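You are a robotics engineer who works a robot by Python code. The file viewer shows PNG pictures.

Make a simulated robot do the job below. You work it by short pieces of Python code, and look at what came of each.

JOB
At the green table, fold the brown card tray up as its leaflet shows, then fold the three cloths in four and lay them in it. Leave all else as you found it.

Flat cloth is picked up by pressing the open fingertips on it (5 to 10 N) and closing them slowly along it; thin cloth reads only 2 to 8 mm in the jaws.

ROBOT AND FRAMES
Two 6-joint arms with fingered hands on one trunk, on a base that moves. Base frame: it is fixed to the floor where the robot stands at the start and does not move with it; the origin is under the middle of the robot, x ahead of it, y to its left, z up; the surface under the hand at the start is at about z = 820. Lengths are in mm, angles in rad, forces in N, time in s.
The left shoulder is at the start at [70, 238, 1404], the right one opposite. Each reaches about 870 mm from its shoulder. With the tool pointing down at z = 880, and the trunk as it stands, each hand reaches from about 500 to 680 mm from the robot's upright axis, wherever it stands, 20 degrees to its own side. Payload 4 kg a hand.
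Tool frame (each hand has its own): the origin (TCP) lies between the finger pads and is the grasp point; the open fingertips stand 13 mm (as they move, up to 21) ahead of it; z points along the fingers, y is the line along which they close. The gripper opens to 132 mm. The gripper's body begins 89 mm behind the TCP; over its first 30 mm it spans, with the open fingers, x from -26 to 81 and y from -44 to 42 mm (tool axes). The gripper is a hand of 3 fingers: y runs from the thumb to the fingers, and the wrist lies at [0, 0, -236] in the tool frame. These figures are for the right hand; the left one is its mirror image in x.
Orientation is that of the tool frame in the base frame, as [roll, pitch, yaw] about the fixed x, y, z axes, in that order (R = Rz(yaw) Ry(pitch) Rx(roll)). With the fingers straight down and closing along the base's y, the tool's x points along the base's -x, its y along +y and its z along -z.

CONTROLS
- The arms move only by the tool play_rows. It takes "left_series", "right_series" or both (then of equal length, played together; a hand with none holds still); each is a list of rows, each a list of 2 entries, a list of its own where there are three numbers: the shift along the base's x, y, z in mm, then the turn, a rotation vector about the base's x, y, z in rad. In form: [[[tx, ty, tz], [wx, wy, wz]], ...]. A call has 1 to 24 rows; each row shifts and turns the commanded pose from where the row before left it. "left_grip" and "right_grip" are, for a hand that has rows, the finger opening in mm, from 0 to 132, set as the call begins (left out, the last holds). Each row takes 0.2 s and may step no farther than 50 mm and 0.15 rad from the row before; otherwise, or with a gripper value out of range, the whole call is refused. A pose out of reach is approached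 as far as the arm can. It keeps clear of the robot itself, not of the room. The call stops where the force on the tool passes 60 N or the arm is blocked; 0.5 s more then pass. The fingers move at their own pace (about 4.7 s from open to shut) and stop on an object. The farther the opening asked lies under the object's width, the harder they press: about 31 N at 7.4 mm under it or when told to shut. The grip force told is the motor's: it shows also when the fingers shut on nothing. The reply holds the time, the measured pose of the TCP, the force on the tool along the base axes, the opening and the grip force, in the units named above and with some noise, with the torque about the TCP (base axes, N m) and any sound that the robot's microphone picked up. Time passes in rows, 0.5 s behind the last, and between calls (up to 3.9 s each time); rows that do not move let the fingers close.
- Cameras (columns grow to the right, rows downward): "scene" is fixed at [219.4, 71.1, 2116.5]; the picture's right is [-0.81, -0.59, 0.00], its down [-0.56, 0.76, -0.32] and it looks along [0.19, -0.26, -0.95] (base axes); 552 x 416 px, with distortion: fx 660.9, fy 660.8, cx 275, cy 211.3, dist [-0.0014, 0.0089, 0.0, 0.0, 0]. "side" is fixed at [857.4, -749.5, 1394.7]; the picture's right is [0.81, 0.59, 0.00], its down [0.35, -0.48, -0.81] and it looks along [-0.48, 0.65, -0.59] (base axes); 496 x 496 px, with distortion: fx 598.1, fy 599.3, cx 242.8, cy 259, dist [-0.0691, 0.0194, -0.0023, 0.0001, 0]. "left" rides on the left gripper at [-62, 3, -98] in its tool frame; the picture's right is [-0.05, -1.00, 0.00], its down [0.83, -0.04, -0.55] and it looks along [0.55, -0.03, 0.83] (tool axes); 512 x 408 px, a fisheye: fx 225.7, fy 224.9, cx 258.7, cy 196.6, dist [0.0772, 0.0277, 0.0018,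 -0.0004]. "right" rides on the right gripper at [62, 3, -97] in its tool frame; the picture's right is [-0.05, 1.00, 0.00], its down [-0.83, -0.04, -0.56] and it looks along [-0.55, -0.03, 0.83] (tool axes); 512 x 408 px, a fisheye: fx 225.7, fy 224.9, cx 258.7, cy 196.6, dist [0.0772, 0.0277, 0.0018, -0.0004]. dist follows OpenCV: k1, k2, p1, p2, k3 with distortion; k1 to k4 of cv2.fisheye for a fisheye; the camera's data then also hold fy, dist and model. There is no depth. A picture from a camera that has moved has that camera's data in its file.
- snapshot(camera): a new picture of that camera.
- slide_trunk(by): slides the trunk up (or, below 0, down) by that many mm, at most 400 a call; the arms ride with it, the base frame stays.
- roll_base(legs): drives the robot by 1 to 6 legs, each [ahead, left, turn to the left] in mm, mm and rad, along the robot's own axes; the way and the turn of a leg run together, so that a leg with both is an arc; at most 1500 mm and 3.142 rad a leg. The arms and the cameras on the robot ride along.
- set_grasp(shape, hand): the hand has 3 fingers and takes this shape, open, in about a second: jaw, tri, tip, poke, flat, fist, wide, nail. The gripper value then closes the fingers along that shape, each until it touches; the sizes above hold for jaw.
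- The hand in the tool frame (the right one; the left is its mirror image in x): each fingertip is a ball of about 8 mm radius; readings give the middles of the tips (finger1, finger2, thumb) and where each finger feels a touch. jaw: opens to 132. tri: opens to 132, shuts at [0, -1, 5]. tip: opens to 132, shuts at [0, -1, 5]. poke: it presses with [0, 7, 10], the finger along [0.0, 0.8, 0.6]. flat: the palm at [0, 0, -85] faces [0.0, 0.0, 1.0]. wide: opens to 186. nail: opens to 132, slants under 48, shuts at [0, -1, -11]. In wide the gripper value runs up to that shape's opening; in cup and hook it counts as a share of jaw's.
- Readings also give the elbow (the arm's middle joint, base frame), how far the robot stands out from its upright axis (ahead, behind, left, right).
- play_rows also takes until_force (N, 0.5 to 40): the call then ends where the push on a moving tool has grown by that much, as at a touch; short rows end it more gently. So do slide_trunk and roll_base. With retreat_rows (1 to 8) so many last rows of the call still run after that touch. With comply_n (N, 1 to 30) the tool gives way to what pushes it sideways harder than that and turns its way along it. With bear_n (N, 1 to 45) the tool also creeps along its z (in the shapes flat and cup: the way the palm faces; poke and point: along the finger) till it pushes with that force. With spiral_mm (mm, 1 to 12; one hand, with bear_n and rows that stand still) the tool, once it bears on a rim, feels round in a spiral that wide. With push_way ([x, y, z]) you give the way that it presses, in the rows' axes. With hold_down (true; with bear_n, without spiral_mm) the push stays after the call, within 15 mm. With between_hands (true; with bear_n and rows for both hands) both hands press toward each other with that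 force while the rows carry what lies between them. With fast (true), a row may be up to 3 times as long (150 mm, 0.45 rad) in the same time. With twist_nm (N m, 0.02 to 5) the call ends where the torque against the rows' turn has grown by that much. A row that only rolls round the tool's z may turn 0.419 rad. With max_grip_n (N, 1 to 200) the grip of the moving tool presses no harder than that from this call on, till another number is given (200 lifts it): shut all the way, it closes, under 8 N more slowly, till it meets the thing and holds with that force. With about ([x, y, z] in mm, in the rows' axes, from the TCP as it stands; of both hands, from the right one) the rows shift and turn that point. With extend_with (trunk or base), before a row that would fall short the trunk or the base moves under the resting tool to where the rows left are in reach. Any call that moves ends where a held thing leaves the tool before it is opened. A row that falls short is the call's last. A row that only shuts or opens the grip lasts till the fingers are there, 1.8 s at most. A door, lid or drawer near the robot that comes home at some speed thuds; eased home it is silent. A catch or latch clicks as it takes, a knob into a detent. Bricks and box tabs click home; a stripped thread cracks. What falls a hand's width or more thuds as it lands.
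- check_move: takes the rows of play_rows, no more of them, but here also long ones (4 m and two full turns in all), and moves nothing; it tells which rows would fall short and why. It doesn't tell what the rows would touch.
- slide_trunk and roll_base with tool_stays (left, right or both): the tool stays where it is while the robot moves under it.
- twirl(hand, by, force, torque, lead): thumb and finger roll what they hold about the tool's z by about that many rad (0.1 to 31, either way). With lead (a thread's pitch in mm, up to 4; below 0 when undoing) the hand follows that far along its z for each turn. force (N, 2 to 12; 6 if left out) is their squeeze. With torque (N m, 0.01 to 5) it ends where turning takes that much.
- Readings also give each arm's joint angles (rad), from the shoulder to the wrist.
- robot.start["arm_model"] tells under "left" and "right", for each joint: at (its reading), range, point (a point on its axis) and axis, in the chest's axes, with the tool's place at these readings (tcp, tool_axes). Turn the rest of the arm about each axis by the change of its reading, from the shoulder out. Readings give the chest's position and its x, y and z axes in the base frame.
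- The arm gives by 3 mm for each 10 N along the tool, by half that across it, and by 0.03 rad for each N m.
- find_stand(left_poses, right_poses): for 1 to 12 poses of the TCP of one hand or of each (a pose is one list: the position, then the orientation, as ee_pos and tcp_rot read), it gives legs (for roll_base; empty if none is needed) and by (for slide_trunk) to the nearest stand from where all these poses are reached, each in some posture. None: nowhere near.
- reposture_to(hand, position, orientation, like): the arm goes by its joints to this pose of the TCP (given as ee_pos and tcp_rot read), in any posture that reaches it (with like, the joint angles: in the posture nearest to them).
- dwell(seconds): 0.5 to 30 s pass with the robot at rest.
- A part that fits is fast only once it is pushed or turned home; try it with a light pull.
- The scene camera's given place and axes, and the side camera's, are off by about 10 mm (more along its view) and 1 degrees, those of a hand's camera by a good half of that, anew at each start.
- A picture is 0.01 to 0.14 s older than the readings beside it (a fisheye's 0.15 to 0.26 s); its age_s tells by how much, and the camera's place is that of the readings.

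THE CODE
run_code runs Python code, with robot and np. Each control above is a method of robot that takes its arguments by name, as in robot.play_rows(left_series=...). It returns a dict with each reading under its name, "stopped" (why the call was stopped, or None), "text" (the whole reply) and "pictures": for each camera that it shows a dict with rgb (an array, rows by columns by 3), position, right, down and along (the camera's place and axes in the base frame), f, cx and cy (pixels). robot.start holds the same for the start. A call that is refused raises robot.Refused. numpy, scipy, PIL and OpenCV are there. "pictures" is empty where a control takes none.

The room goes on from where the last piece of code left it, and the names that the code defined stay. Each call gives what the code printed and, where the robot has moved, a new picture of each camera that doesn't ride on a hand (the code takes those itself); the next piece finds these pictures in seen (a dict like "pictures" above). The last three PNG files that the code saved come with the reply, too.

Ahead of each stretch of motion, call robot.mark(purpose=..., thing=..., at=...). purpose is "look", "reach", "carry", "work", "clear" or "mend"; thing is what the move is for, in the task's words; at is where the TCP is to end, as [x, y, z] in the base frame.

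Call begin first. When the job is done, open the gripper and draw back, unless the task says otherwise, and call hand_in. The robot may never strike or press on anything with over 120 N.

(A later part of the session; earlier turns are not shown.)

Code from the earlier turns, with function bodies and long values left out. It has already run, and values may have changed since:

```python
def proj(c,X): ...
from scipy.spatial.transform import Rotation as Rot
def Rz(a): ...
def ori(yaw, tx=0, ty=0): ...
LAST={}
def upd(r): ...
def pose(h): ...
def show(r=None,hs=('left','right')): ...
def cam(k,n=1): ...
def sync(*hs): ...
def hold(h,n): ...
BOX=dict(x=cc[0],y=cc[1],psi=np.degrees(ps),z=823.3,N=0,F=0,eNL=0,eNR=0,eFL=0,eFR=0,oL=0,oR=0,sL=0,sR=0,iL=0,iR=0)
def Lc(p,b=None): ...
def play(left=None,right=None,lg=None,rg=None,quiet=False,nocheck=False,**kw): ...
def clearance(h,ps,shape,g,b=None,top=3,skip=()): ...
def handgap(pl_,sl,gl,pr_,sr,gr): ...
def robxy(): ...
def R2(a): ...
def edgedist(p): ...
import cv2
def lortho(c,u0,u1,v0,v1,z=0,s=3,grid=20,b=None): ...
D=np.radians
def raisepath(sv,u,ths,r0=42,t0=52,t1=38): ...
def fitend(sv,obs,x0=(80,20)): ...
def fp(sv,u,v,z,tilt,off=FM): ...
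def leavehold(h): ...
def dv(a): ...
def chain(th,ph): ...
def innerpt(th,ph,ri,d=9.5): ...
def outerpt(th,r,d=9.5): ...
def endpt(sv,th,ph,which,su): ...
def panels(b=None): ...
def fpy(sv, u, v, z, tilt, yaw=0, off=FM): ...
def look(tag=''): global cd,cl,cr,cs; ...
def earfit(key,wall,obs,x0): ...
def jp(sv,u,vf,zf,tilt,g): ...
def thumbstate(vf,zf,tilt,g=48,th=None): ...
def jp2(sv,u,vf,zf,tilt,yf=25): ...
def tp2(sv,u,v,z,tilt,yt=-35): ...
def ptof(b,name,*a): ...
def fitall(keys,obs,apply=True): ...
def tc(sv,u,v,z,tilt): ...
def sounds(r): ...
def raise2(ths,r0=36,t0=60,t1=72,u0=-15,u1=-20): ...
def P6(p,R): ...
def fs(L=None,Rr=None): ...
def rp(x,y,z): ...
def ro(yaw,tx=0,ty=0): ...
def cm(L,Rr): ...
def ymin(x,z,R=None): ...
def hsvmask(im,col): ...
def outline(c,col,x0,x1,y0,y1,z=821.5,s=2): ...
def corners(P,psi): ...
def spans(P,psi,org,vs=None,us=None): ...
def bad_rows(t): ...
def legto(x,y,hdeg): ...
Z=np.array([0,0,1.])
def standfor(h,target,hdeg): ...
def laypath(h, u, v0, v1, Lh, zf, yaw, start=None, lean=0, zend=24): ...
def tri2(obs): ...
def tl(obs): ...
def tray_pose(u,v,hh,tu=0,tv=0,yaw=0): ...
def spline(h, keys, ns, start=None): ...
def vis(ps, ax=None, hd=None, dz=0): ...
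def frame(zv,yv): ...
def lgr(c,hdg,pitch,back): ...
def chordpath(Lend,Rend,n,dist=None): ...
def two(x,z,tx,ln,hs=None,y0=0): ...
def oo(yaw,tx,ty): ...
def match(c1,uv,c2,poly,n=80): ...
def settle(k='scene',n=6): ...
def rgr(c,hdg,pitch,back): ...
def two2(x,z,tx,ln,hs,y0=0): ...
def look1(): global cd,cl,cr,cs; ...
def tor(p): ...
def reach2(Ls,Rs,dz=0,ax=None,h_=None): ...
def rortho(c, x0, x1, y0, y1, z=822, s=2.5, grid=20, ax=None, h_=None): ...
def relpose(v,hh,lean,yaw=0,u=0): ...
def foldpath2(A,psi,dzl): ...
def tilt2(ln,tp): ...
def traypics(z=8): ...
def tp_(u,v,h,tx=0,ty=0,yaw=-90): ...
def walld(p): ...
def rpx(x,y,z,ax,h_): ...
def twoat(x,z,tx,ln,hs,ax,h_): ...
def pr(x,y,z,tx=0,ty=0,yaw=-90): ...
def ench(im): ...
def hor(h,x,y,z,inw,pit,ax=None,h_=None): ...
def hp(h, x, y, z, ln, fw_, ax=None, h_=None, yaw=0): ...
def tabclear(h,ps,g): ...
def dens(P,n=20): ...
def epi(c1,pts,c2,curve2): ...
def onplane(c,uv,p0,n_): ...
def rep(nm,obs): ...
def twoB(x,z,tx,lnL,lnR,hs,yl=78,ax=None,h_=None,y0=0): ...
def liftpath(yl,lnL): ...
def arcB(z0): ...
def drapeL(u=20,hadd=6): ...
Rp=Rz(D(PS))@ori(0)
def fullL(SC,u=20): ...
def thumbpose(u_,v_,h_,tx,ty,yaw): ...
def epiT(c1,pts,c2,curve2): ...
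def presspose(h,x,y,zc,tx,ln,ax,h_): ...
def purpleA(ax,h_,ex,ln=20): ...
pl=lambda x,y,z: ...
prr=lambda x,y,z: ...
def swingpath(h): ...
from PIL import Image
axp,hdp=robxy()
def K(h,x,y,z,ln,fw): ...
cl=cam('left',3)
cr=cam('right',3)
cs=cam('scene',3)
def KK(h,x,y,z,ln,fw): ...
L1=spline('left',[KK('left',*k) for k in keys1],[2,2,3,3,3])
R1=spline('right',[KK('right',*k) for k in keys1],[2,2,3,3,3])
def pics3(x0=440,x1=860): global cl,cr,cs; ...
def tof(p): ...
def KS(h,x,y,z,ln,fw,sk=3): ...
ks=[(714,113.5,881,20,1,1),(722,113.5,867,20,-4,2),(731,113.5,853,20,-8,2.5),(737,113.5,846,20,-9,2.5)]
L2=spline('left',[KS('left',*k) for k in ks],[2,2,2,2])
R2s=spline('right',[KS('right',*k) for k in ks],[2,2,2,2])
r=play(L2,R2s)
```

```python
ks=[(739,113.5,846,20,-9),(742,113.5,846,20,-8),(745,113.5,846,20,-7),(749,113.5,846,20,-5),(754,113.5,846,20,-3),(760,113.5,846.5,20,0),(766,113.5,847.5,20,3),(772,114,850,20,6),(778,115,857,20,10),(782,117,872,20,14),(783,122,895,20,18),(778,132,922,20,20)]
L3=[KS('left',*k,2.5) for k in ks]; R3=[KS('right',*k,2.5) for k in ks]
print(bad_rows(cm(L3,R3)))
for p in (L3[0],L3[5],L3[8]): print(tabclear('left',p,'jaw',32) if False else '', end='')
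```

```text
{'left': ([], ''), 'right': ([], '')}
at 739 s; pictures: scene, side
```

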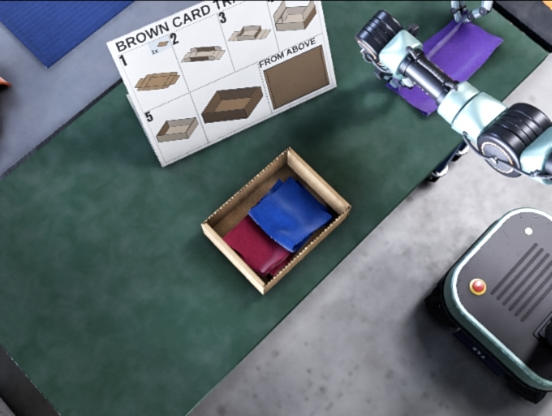

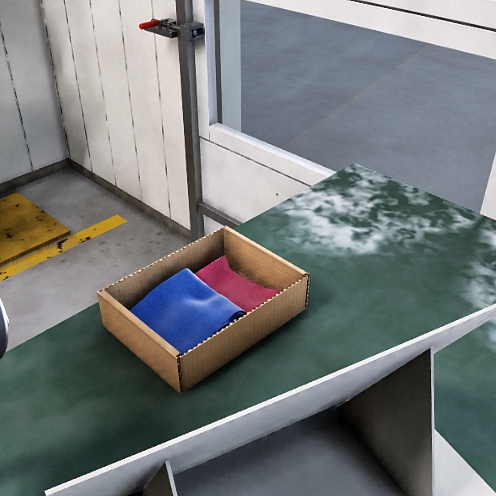

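```python
print([tabclear('left',p,32)[0] for p in L3])
robot.mark(purpose='clear',thing='purple cloth, first fold',at=[float(a) for a in L3[-1][0]])
r=play(L3,R3,lg=32,rg=32)
pics3()
```

```text
[5.6, 5.9, 6.3, 7.1, 8.0, 9.7, 12.0, 14.8, 20.2, 33.6, 55.1, 81.4]
t 742.9 stopped: None
  left [ 455.3 -669.4  923. ] [2.773 0.325 1.288] F [ 0.5 -0.3 -0.4] T [ 0.    0.07 -0.03] gap 32.8 0.1
  right [ 418.2 -930.8  922.6] [ 2.772 -0.33   1.539] F [-0.2 -0.6 -0.2] T [ 0.11 -0.04  0.03] gap 32.8 0.0
  > left joints allow a turn about the tool's z of: [2.967, -2.967]
  > right joints allow a turn about the tool's z of: [2.967, -2.967]
at 743 s; pictures: scene, side, a.png, c.png
```

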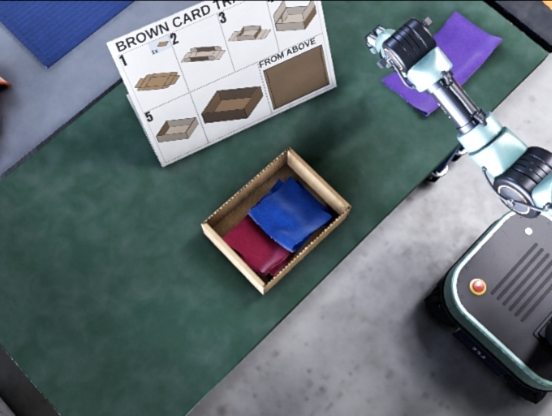

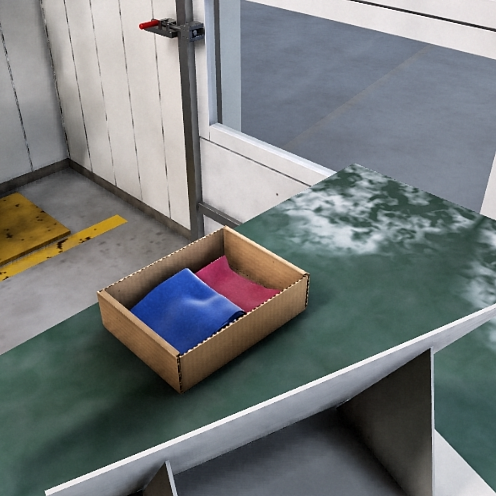

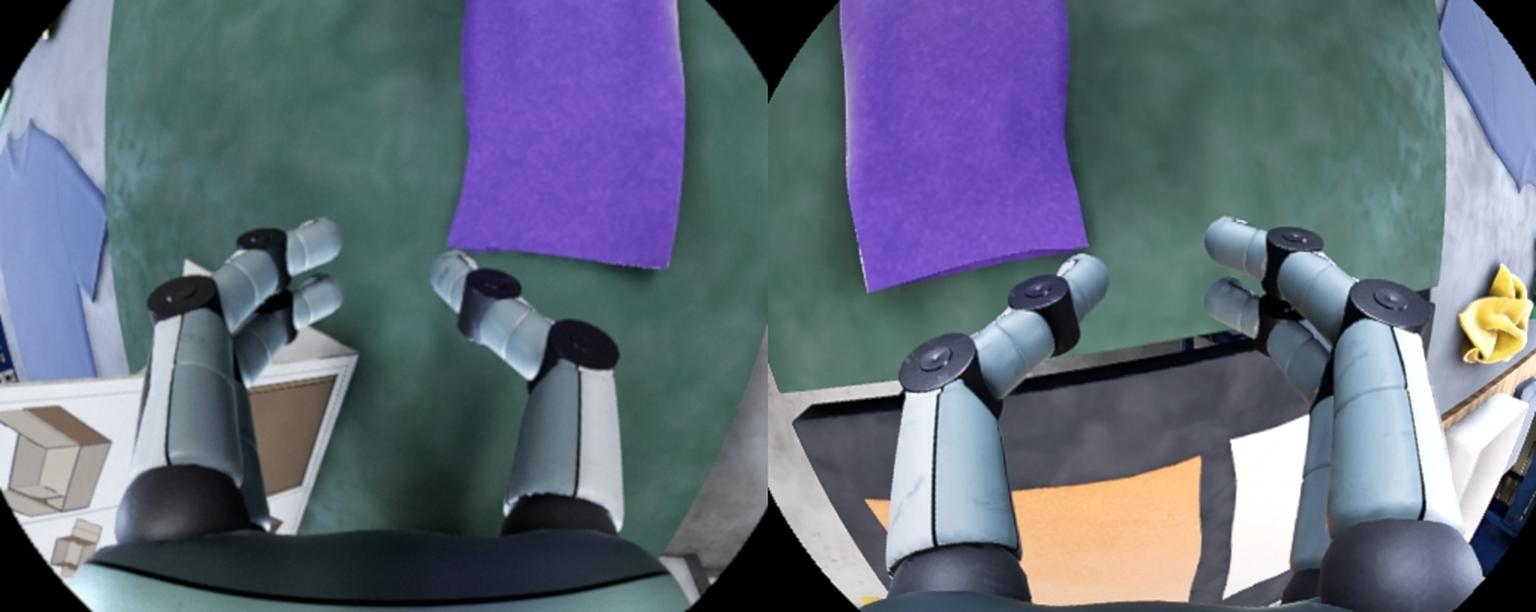

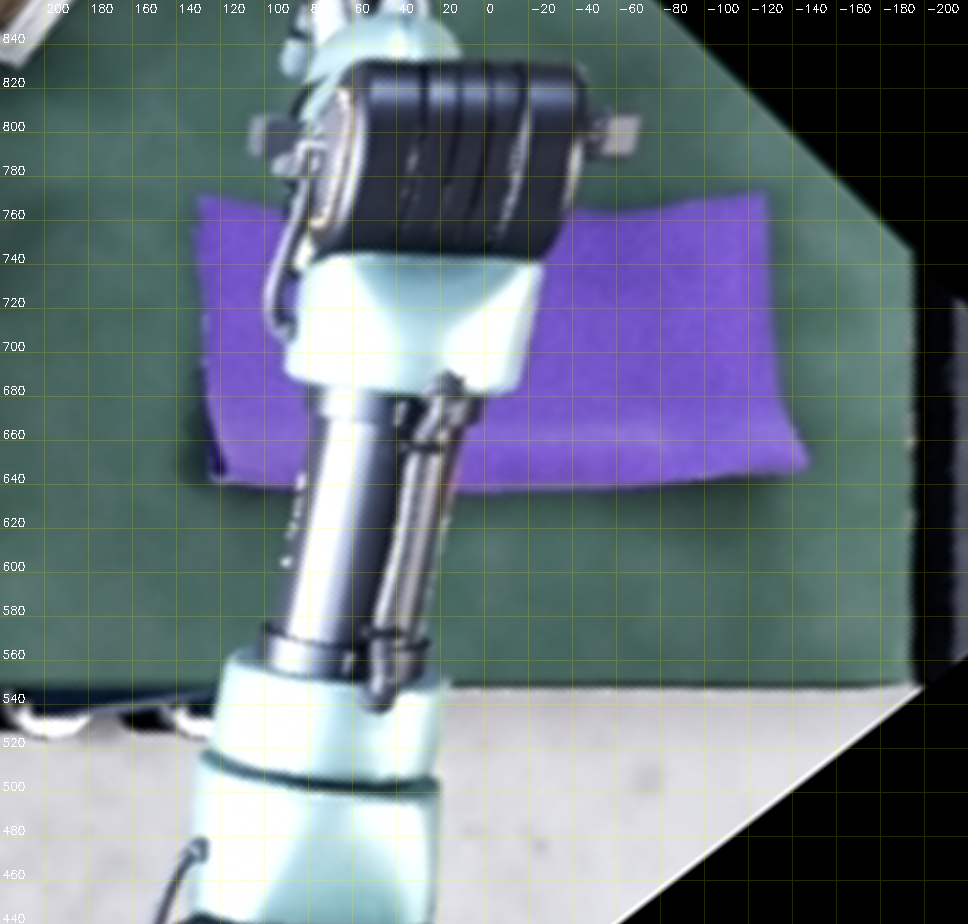

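```python
a=rortho(cl,600,810,-170,170,823,2.6,20,axp,hdp); b=rortho(cr,600,810,-170,170,823,2.6,20,axp,hdp)
Image.fromarray(np.vstack([a,b])).save('a.png')
cd=cam('side',3); cs=cam('scene',3)
a=lortho(cs,-110,110,-140,140,20,3.2); b=lortho(cd,-110,110,-140,140,20,3.2)
Image.fromarray(np.hstack([a,b])).save('b.png')
print(Rp, Rot.from_matrix(Rp).as_euler('xyz',degrees=True))
```

```text
[[-0.996  0.087  0.   ]
 [ 0.087  0.996  0.   ]
 [ 0.     0.    -1.   ]] [180.   0. 175.]
at 743 s; pictures: a.png, b.png
```

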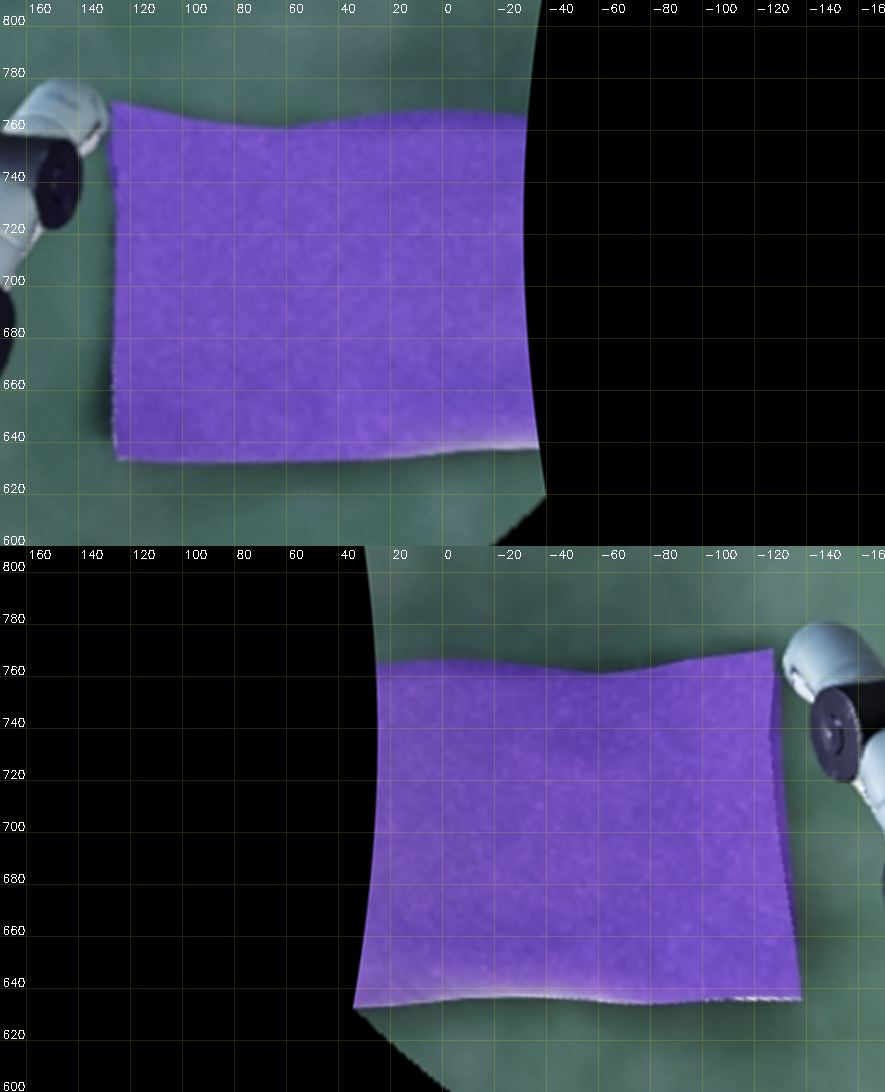

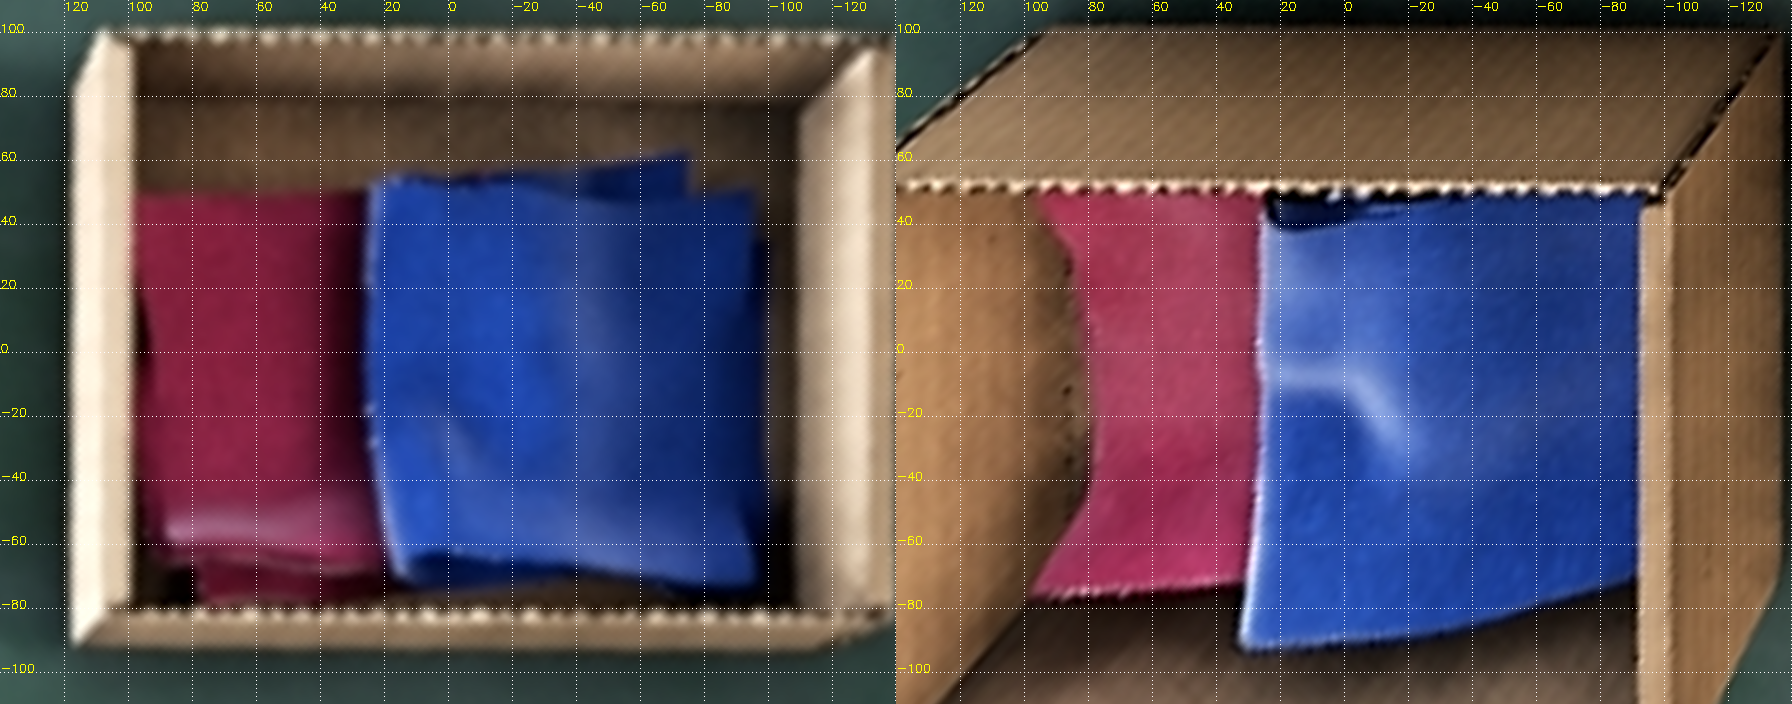

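```python
def FP(x,y,z,yaw,tx=0,ty=0): return (rpx(x,y,z,axp,hdp),Rz(hdp)@ori(yaw,tx,ty))
PX,PY=701,-5
La=spline('left',[FP(745,70,915,-125,8,-10),FP(708,5,885,-170,1,-1),FP(PX,PY,858,-180),FP(PX,PY,839.5,-180)],[5,6,3,2])
Rpark=spline('right',[KK('right',720,230,960,14,22),KK('right',620,330,985,6,25)],[4,5])
print(bad_rows(cm(La,Rpark)))
lift=[FP(PX,PY,z,-180) for z in (826,843,860,890,920,950,982)]
print(bad_rows(cm(La+lift,None)))
print(min(handgap(a,'jaw',44,b,'jaw',32)[0] for a,b in zip(La,Rpark+[Rpark[-1]]*20)))
for v,hh,ln in [(63,55,-30),(63,55,-15),(55,55,-20),(50,55,-25),(50,52,-20),(45,52,-28),(55,60,-25),(60,62,-20)]:
    p=relpose(v,hh,ln,0,6); print(v,hh,ln,clearance('left',p,'jaw',5,None,1),clearance('left',p,'jaw',28,None,1))
```

```text
{'left': ([5, 6, 7, 8, 9, 10, 11, 12, 13], "the arm would meet the robot's body"), 'right': ([], '')}
{'left': ([5, 6, 7, 8, 9, 10, 11, 12, 13, 20, 21, 22, 23], "the arm would meet the robot's body"), 'right': ([], '')}
176.0
63 55 -30 [(-2.8, 'iL', 'f2m3')] [(-11.0, 'iL', 'f1m2')]
63 55 -15 [(6.8, 'iL', 'f1m2')] [(-2.4, 'iL', 'f2m1')]
55 55 -20 [(10.2, 'iL', 'f2m3')] [(1.3, 'iL', 'f2m2')]
50 55 -25 [(9.5, 'iL', 'f1p0')] [(1.6, 'iL', 'f1m3')]
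50 52 -20 [(11.8, 'iL', 'f2p0')] [(3.8, 'iL', 'f2m3')]
45 52 -28 [(8.5, 'iL', 'f1p0')] [(-0.3, 'iL', 'f1p0')]
55 60 -25 [(9.9, 'iL', 'f1m3')] [(0.9, 'iL', 'f1m2')]
60 62 -20 [(10.2, 'iL', 'f1m1')] [(1.3, 'iL', 'f1m1')]
at 743 s; pictures: scene, side
```

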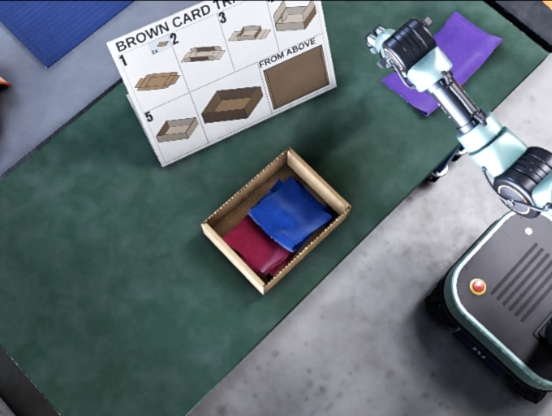

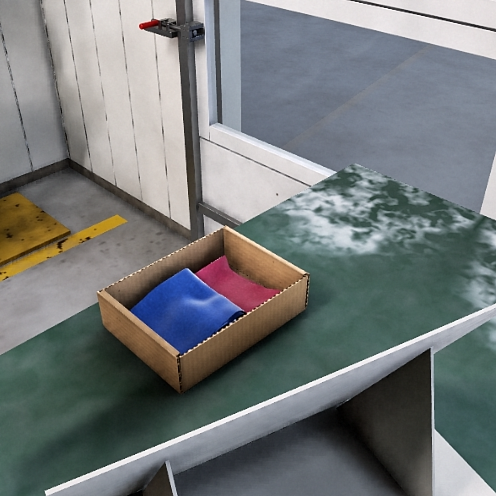

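```python
xy0,hd0=robxy(); print(xy0,np.degrees(hd0),LAST.get('chest position'))
def dk(u=6): return [relpose(v,h,ln,0,u) for v,h,ln in [(-172,200,0),(-165,172,2),(-125,166,2),(-80,158,0),(-40,140,-3),(-12,120,-8),(12,98,-14),(35,74,-19),(50,55,-22),(52,75,-18),(62,130,-10),(75,175,-5)]]
pinp=[FP(745,70,915,-125,8,-10),FP(708,5,885,-170,1,-1)]+[FP(PX,PY,z,-180) for z in (858,826,860,920,960,990,1030)]
for hdg in (-9,-17,-25):
    for dz in (0,40,70,100,125):
        print(hdg,dz,reach2(pinp,None,dz,xy0,D(hdg))['left'])
```

```text
[-206.4 -697.1] -8.88084582452776 [-201.2, -695.5, 1315.0]
-9 0 ([1, 2, 3, 4, 5, 6, 7, 8, 9], "the arm would meet the robot's body")
-9 40 ([1, 2, 3, 4, 5, 6, 7, 8, 9], "the arm would meet the robot's body")
-9 70 ([2, 3, 4, 5, 6, 7, 8, 9], "the arm would meet the robot's body")
-9 100 ([2, 3, 4, 5, 6, 7, 8, 9], "the arm would meet the robot's body")
-9 125 ([2, 3, 4, 5, 6, 7, 8, 9], "the arm would meet the robot's body")
-17 0 ([2, 3, 4, 5, 6, 7, 8, 9], "the arm would meet the robot's body")
-17 40 ([2, 3, 4, 5, 6, 7, 8, 9], "the arm would meet the robot's body")
-17 70 ([2, 3, 4, 5, 6, 7, 8, 9], "the arm would meet the robot's body")
-17 100 ([2, 3, 4, 5, 6, 7, 8, 9], "the arm would meet the robot's body")
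-17 125 ([2, 3, 4, 6, 7, 8, 9], "the arm would meet the robot's body")
-25 0 ([7, 8, 9], 'joint 5 at its end (1 is at the shoulder)')
-25 40 ([8, 9], 'joint 5 at its end (1 is at the shoulder)')
-25 70 ([9], 'joint 5 at its end (1 is at the shoulder)')
-25 100 ([], '')
-25 125 ([], '')
at 743 s; pictures: scene, side
```

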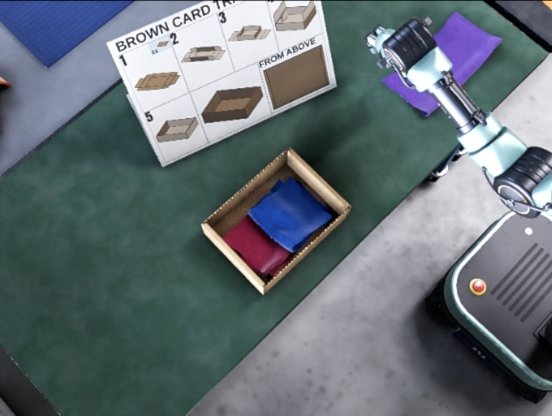

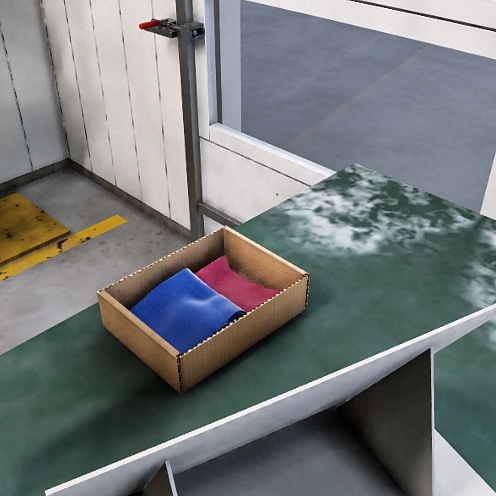

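```python
def ridepose(ps,ax0,h0,ax1,h1,dz=0):
    T=Rz(h1-h0); return (np.r_[ax1,0]+T@(ps[0]-np.r_[ax0,0])+Z*dz,T@ps[1])
top=FP(PX,PY,1000,-180)
for hdg in (-25,-30):
  for (sx,sy) in [(-170,-420),(-160,-360),(-150,-300),(-140,-250),(-175,-360),(-165,-300),(-176,-232),(-130,-320)]:
    ax1=np.array([sx,sy]); st=ridepose(top,xy0,D(-25),ax1,D(hdg))
    Dk=dk()
    mids=[]
    for s,yw in((0.33,-120),(0.66,-60)):
        p=st[0]*(1-s)+Dk[0][0]*s; mids.append((p,Rz(D(BOX['psi']))@ori(yw)))
    res=reach2([st]+mids+Dk,None,100,ax1,D(hdg))['left']
    print(hdg,(sx,sy),round(edgedist(np.r_[ax1,0])),Lc(st[0]).round(0),res)
```

```text
-25 (-170, -420) -431 [  -0. -264.  177.] ([4], 'joint 5 at its end (1 is at the shoulder)')
-25 (-160, -360) -431 [  -1. -203.  177.] ([], '')
-25 (-150, -300) -430 [  -2. -143.  177.] ([2, 3, 4, 5], "the arm would meet the robot's body")
-25 (-140, -250) -428 [ -0. -92. 177.] ([2, 3, 4, 5, 6], "the arm would meet the robot's body")
-25 (-175, -360) -445 [ -16. -206.  177.] ([], '')
-25 (-165, -300) -445 [ -16. -145.  177.] ([], '')
-25 (-176, -232) -467 [-39. -80. 177.] ([2, 3, 4, 5], "the arm would meet the robot's body")
-25 (-130, -320) -407 [  22. -159.  177.] ([2, 3, 4, 5, 6], "the arm would meet the robot's body")
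-30 (-170, -420) -431 [  -2. -314.  177.] ([3, 4], 'joint 5 at its end (1 is at the shoulder)')
-30 (-160, -360) -431 [  -3. -254.  177.] ([4], 'joint 5 at its end (1 is at the shoulder)')
-30 (-150, -300) -430 [  -3. -193.  177.] ([], '')
-30 (-140, -250) -428 [  -2. -142.  177.] ([2, 3, 4, 5], "the arm would meet the robot's body")
-30 (-175, -360) -445 [ -17. -256.  177.] ([4], 'joint 5 at its end (1 is at the shoulder)')
-30 (-165, -300) -445 [ -18. -195.  177.] ([], '')
-30 (-176, -232) -467 [ -41. -130.  177.] ([], '')
-30 (-130, -320) -407 [  20. -209.  177.] ([4], 'joint 5 at its end (1 is at the shoulder)')
at 743 s; pictures: scene, side
```

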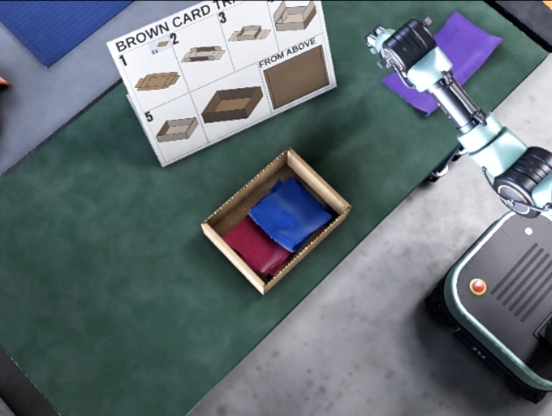

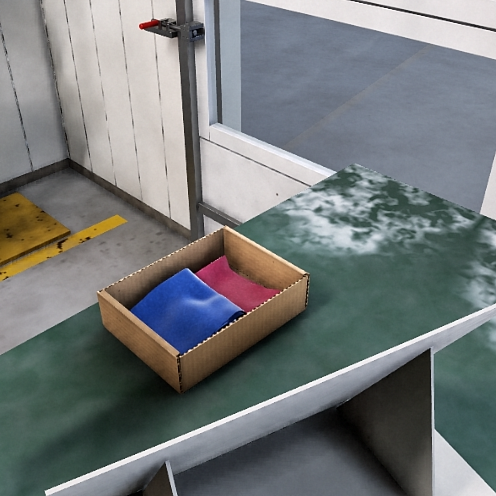

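```python
robot.mark(purpose='reach',thing='middle of the folded purple cloth',at=[float(a) for a in FP(PX,PY,826,-180)[0]])
r=upd(robot.roll_base(legs=[[0,0,float(D(-25)-robxy()[1])]])); sync(); show(r); print(robxy(),np.degrees(robxy()[1]))
print(tof(pose('left')[0]),tof(pose('right')[0]))
La=spline('left',[FP(745,-28,905,-145,9,-8),FP(708,-8,874,-174,1,-1),FP(PX,PY,852,-180),FP(PX,PY,839.5,-180)],[6,5,2,2])
Rpark=spline('right',[hp('right',590,-215,948,12,22),hp('right',520,-300,965,4,25)],[4,5])
print(bad_rows(cm(La,Rpark)))
print(bad_rows(cm(La+[FP(PX,PY,z,-180) for z in (826,843,860,890,915)],None)))
pics3()
```

```text
t 744.1 stopped: None
  left [ 434.7 -859.6  923.5] [2.775 0.321 1.   ] F [-0.1 -0.8 -0.1] T [0.09 0.01 0.01] gap 32.8 0.0
  right [  324.7 -1099.4   922.6] [ 2.772 -0.333  1.253] F [-0.4 -0.5 -0.3] T [ 0.07 -0.09  0.02] gap 32.8 0.1
(array([-203.3, -698.9]), -0.443) -25.38203032429547
[784.  -59.6 923.5] [ 713.4 -313.8  922.6]
{'left': ([], ''), 'right': ([], '')}
{'left': ([], ''), 'right': ([], '')}
at 744 s; pictures: scene, side, a.png, c.png
```

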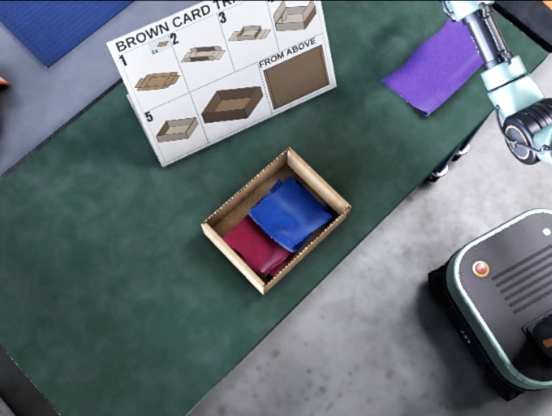

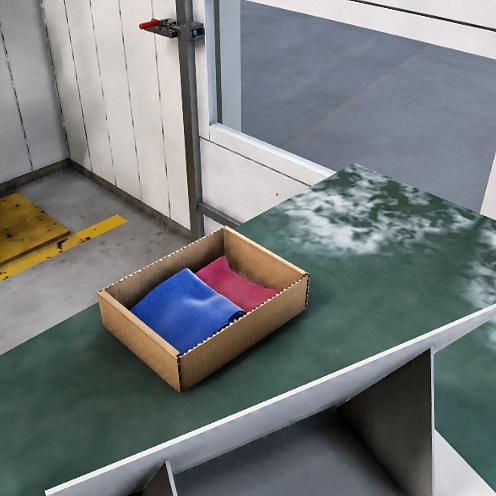

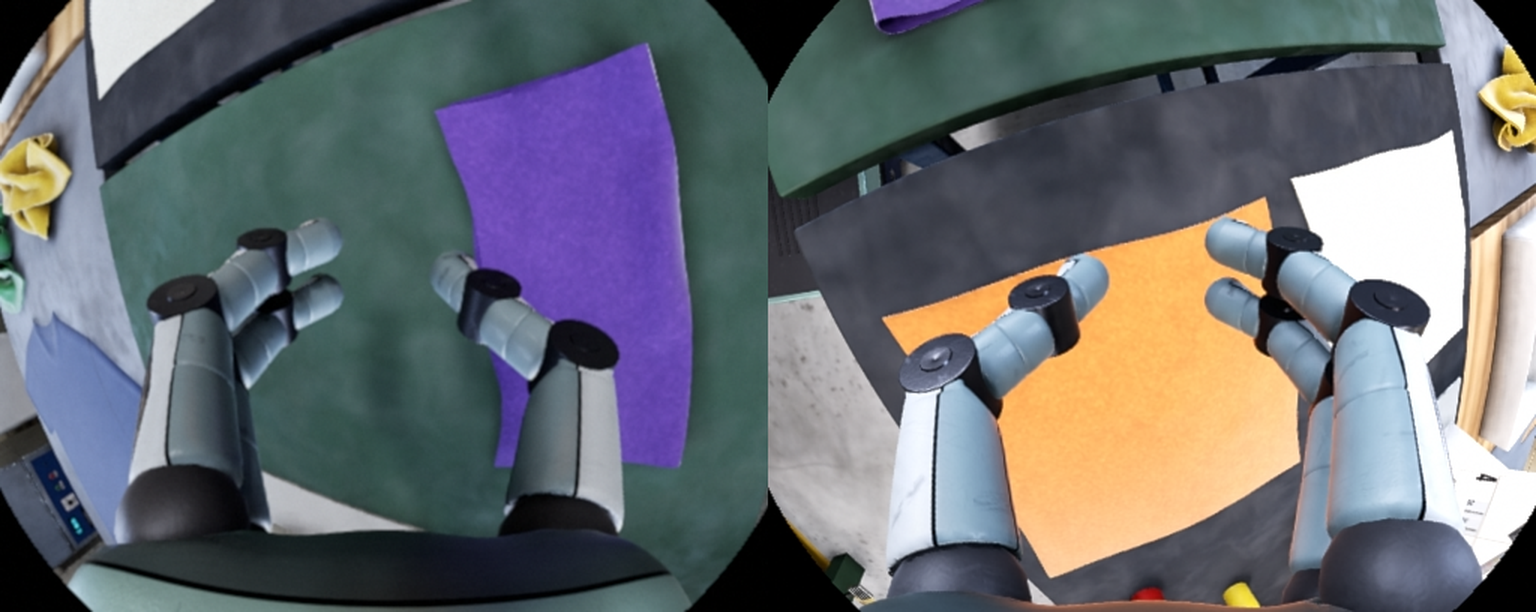

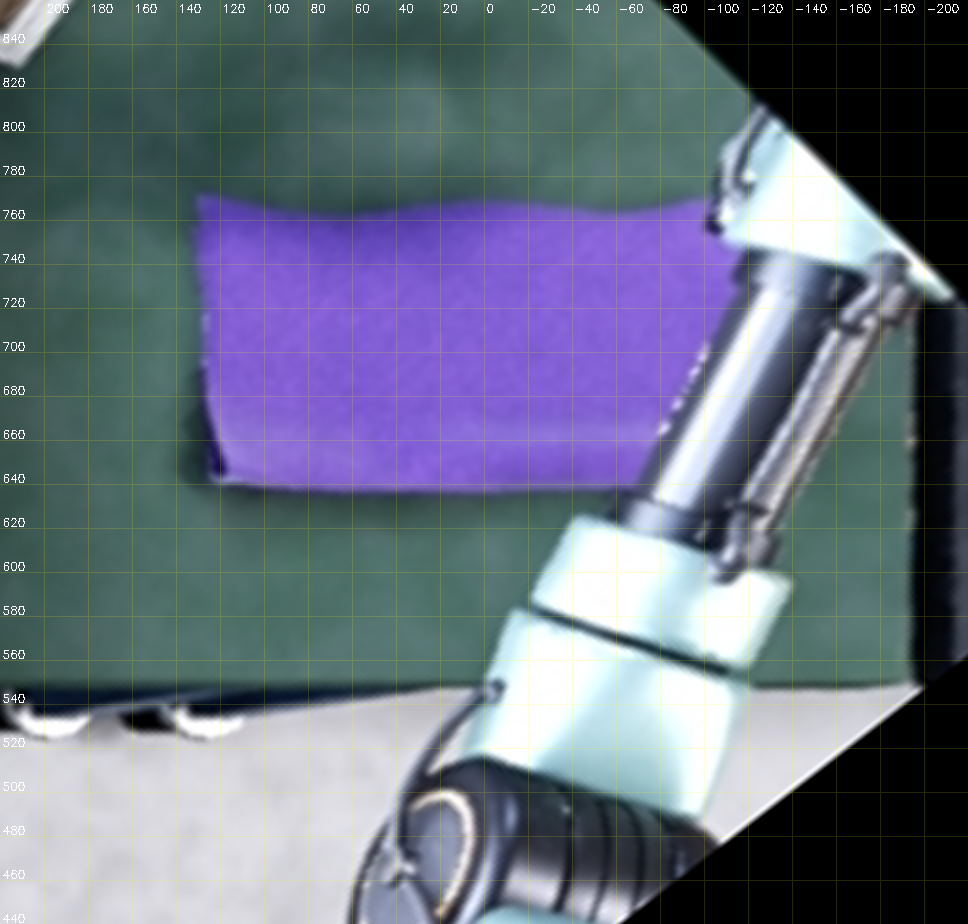

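```python
Rpark=spline('right',[hp('right',590,-190,952,12,22),hp('right',520,-250,975,4,25)],[4,5])
print(bad_rows(cm(La,Rpark)))
r=play(La,Rpark,lg=44)
print(tof(pose('left')[0]))
cl=cam('left',2)
Image.fromarray(np.hstack([cv2.resize(cl['rgb'].astype(np.uint8),None,fx=1.5,fy=1.5)[:546],rortho(cl,600,810,-170,170,823,2.6,20,axp,hdp)])).save('a.png')
```

```text
{'left': ([], ''), 'right': ([], '')}
t 747.4 stopped: None
  left [ 361.1 -791.5  839.1] [ 3.138  0.004 -0.159] F [-0.1 -0.8  0.2] T [ 0.12  0.   -0.01] gap 43.8 0.0
  right [  159.7 -1146.9   975.1] [ 2.705 -0.066  1.156] F [-0.3 -0.6 -0.4] T [ 0.08 -0.09  0.04] gap 32.8 0.0
  > left joints allow a turn about the tool's z of: [1.745, -4.189]
  > right joints allow a turn about the tool's z of: [2.793, -2.967]
[700.6  -4.  839.1]
at 747 s; pictures: scene, side, a.png
```

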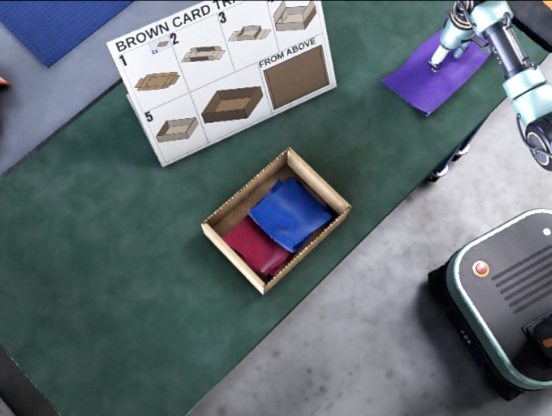

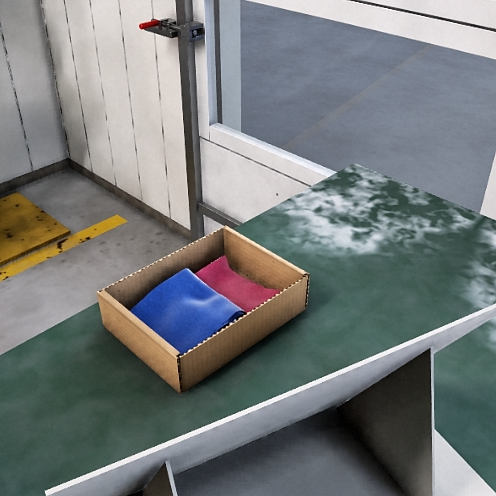

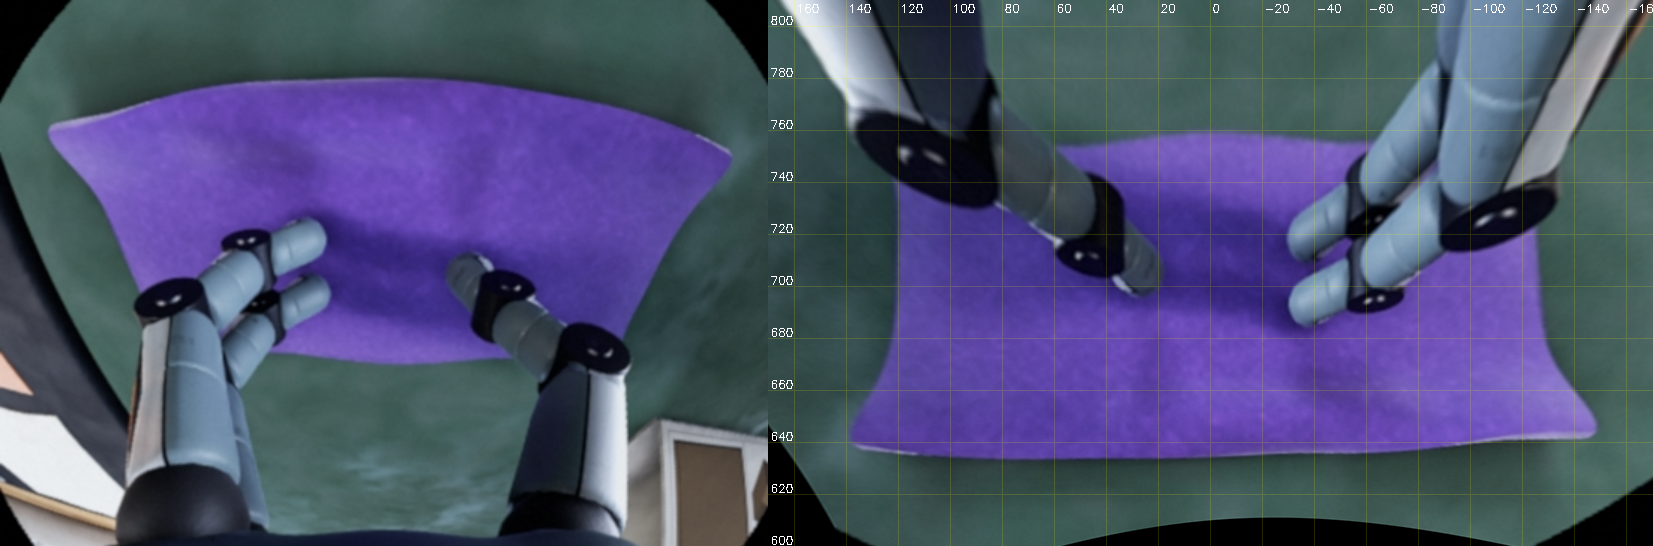

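```python
r=play(hold('left',3),None,bear_n=8,nocheck=True)
r=play(hold('left',9),None,lg=0,bear_n=8,max_grip_n=15,nocheck=True)
print(tof(pose('left')[0]))
cl=cam('left',2)
Image.fromarray(np.hstack([cv2.resize(cl['rgb'].astype(np.uint8),None,fx=1.5,fy=1.5)[:546],rortho(cl,600,810,-170,170,823,2.6,20,axp,hdp)])).save('a.png')
```

```text
t 748.5 stopped: None
  left [ 361.9 -792.3  834.9] [ 3.135  0.    -0.159] F [-1.5  0.3  8.6] T [-0.01  0.06 -0.05] gap 44.4 0.0
  > left joints allow a turn about the tool's z of: [1.745, -4.189]
t 753.3 stopped: None
  left [ 362.5 -793.   835. ] [ 3.136 -0.002 -0.157] F [-0.5 -0.9  7.8] T [0.06 0.06 0.  ] gap 2.7 15.3
  > left joints allow a turn about the tool's z of: [1.745, -4.189]
[702.2  -5.3 835. ]
at 753 s; pictures: scene, side, a.png
```

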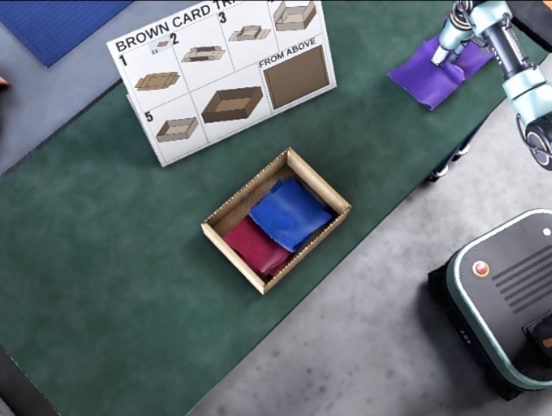

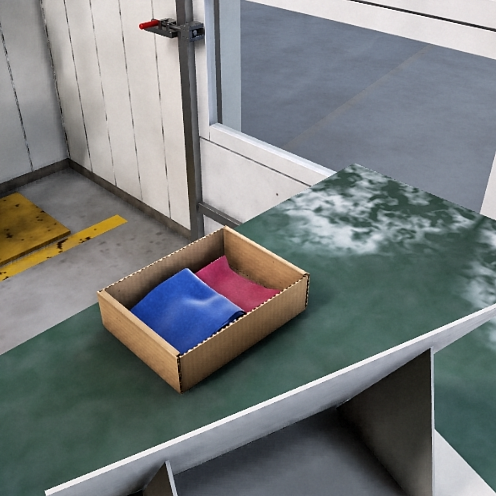

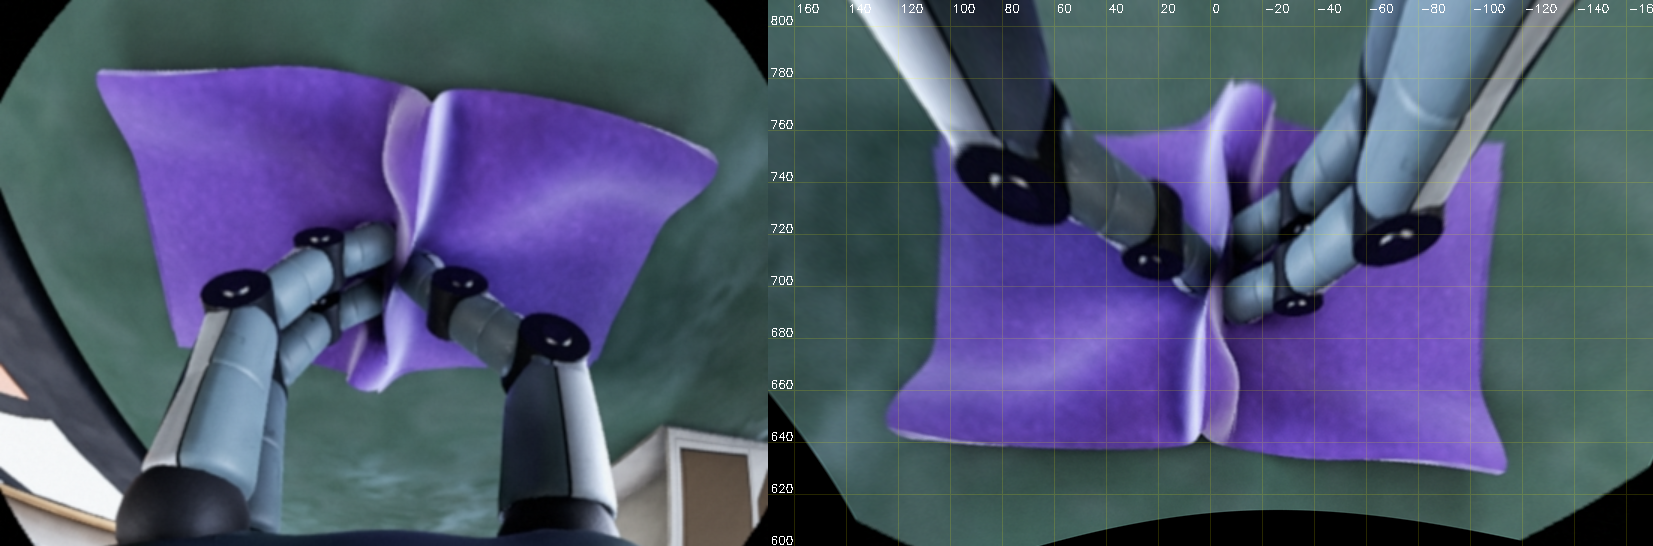

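```python
Ll=[FP(702,-5,z,-180) for z in (840,848,859,872,887,903,918,928)]
print(bad_rows(cm(Ll,None)))
robot.mark(purpose='work',thing='purple cloth, second fold',at=[float(a) for a in FP(702,-5,1028,-180)[0]])
r=play(Ll,None)
if r['left_finger_gap']>1.0 and not r['stopped']:
    r=upd(robot.slide_trunk(by=100)); sync(); show(r)
print(tof(pose('left')[0]),LAST['chest position'])
cl=cam('left',2); cr=cam('right',2); cs=cam('scene',2)
im=np.hstack([cl['rgb'],cr['rgb']]).astype(np.uint8)
Image.fromarray(im).resize((im.shape[1]*3//2,im.shape[0]*3//2),Image.LANCZOS).save('a.png')
```

```text
{'left': ([], ''), 'right': ([], '')}
t 755.4 stopped: None
  left [ 361.7 -791.8  925.7] [ 3.138  0.002 -0.157] F [-0.1 -0.2 -0.3] T [ 0.02 -0.01  0.01] gap 2.4 15.4
  > left joints allow a turn about the tool's z of: [1.745, -4.189]
t 757.2 stopped: None
  left [ 362.  -791.7 1025.5] [ 3.138  0.002 -0.157] F [-0.2 -0.6 -0.2] T [ 0.09 -0.01  0.  ] gap 2.4 15.6
  right [  160.4 -1147.1  1074. ] [ 2.705 -0.066  1.155] F [-0.2 -0.6 -0.4] T [ 0.09 -0.05  0.04] gap 32.8 0.1
[ 701.5   -4.1 1025.5] [-202.3, -697.0, 1414.9]
at 758 s; pictures: scene, side, a.png
```

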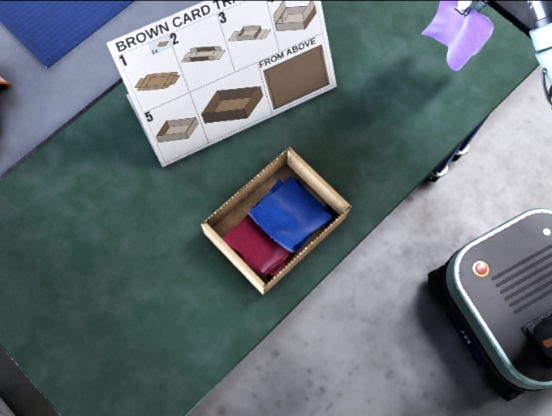

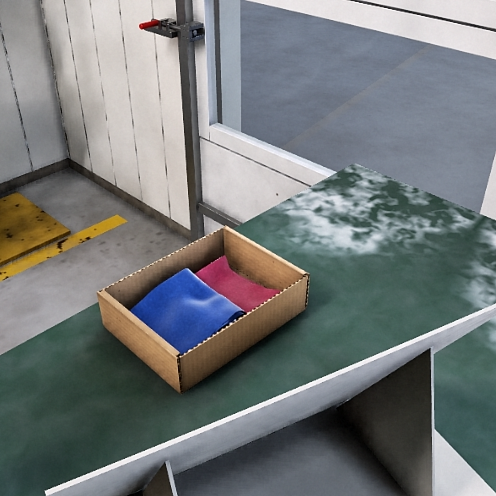

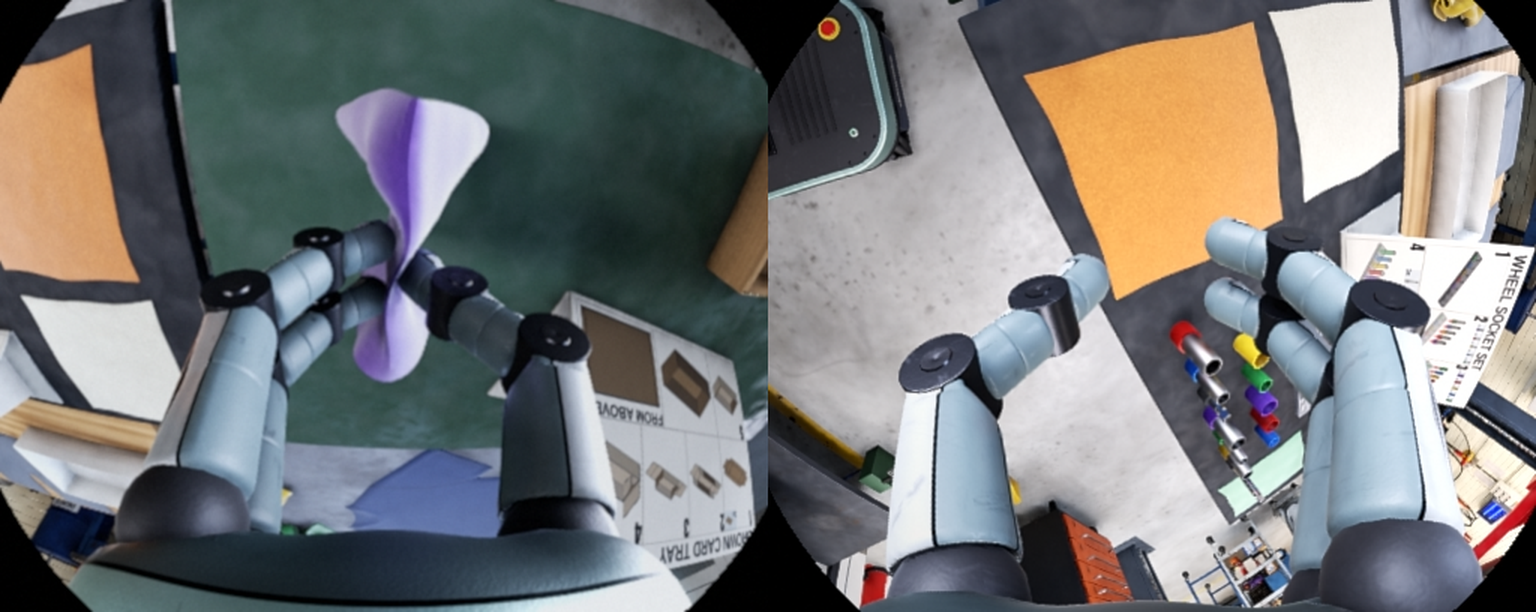

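```python
robot.mark(purpose='carry',thing='folded purple cloth to the tray',at=[float(a) for a in relpose(50,55,-22,0,6)[0]])
leg=legto(-170,-362,-25); print(leg)
r=upd(robot.roll_base(legs=[leg])); sync(); show(r); print(robxy(),np.degrees(robxy()[1]),Lc(pose('left')[0]))
cl=cam('left',2); cd=cam('side',3); cs=cam('scene',3)
p=pose('left')[0]
def around(c,P,w=90,s=5):
    u,v=np.asarray(proj(c,np.array([P])))[0]; H,Wd=c['rgb'].shape[:2]
    x0=int(np.clip(u-w,0,Wd-2*w)); y0=int(np.clip(v-w,0,H-2*w))
    return cv2.resize(np.clip(c['rgb'][y0:y0+2*w,x0:x0+2*w],0,255).astype(np.uint8),None,fx=s,fy=s,interpolation=cv2.INTER_CUBIC)
Image.fromarray(np.hstack([around(cd,p-Z*60,120,3),around(cs,p-Z*60,90,4)])).save('b.png')
Image.fromarray(cl['rgb'].astype(np.uint8)).resize((1024,816),Image.LANCZOS).save('a.png')
```

```text
[-113.26448461246666, 319.0330408275826, 0.0066676870014176215]
t 760.5 stopped: None
  left [ 394.1 -455.4 1025.9] [ 3.136  0.003 -0.148] F [ 0.3  0.  -0.4] T [-0.01  0.07  0.  ] gap 2.4 15.0
  right [ 195.8 -812.4 1075.5] [ 2.703 -0.061  1.164] F [-0.2 -0.4 -0.1] T [ 0.05 -0.03  0.03] gap 32.8 0.0
(array([-171.8, -367.6]), -0.438) -25.095551426730058 [ -14.399 -205.773  202.6  ]
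at 761 s; pictures: scene, side, b.png, a.png
```

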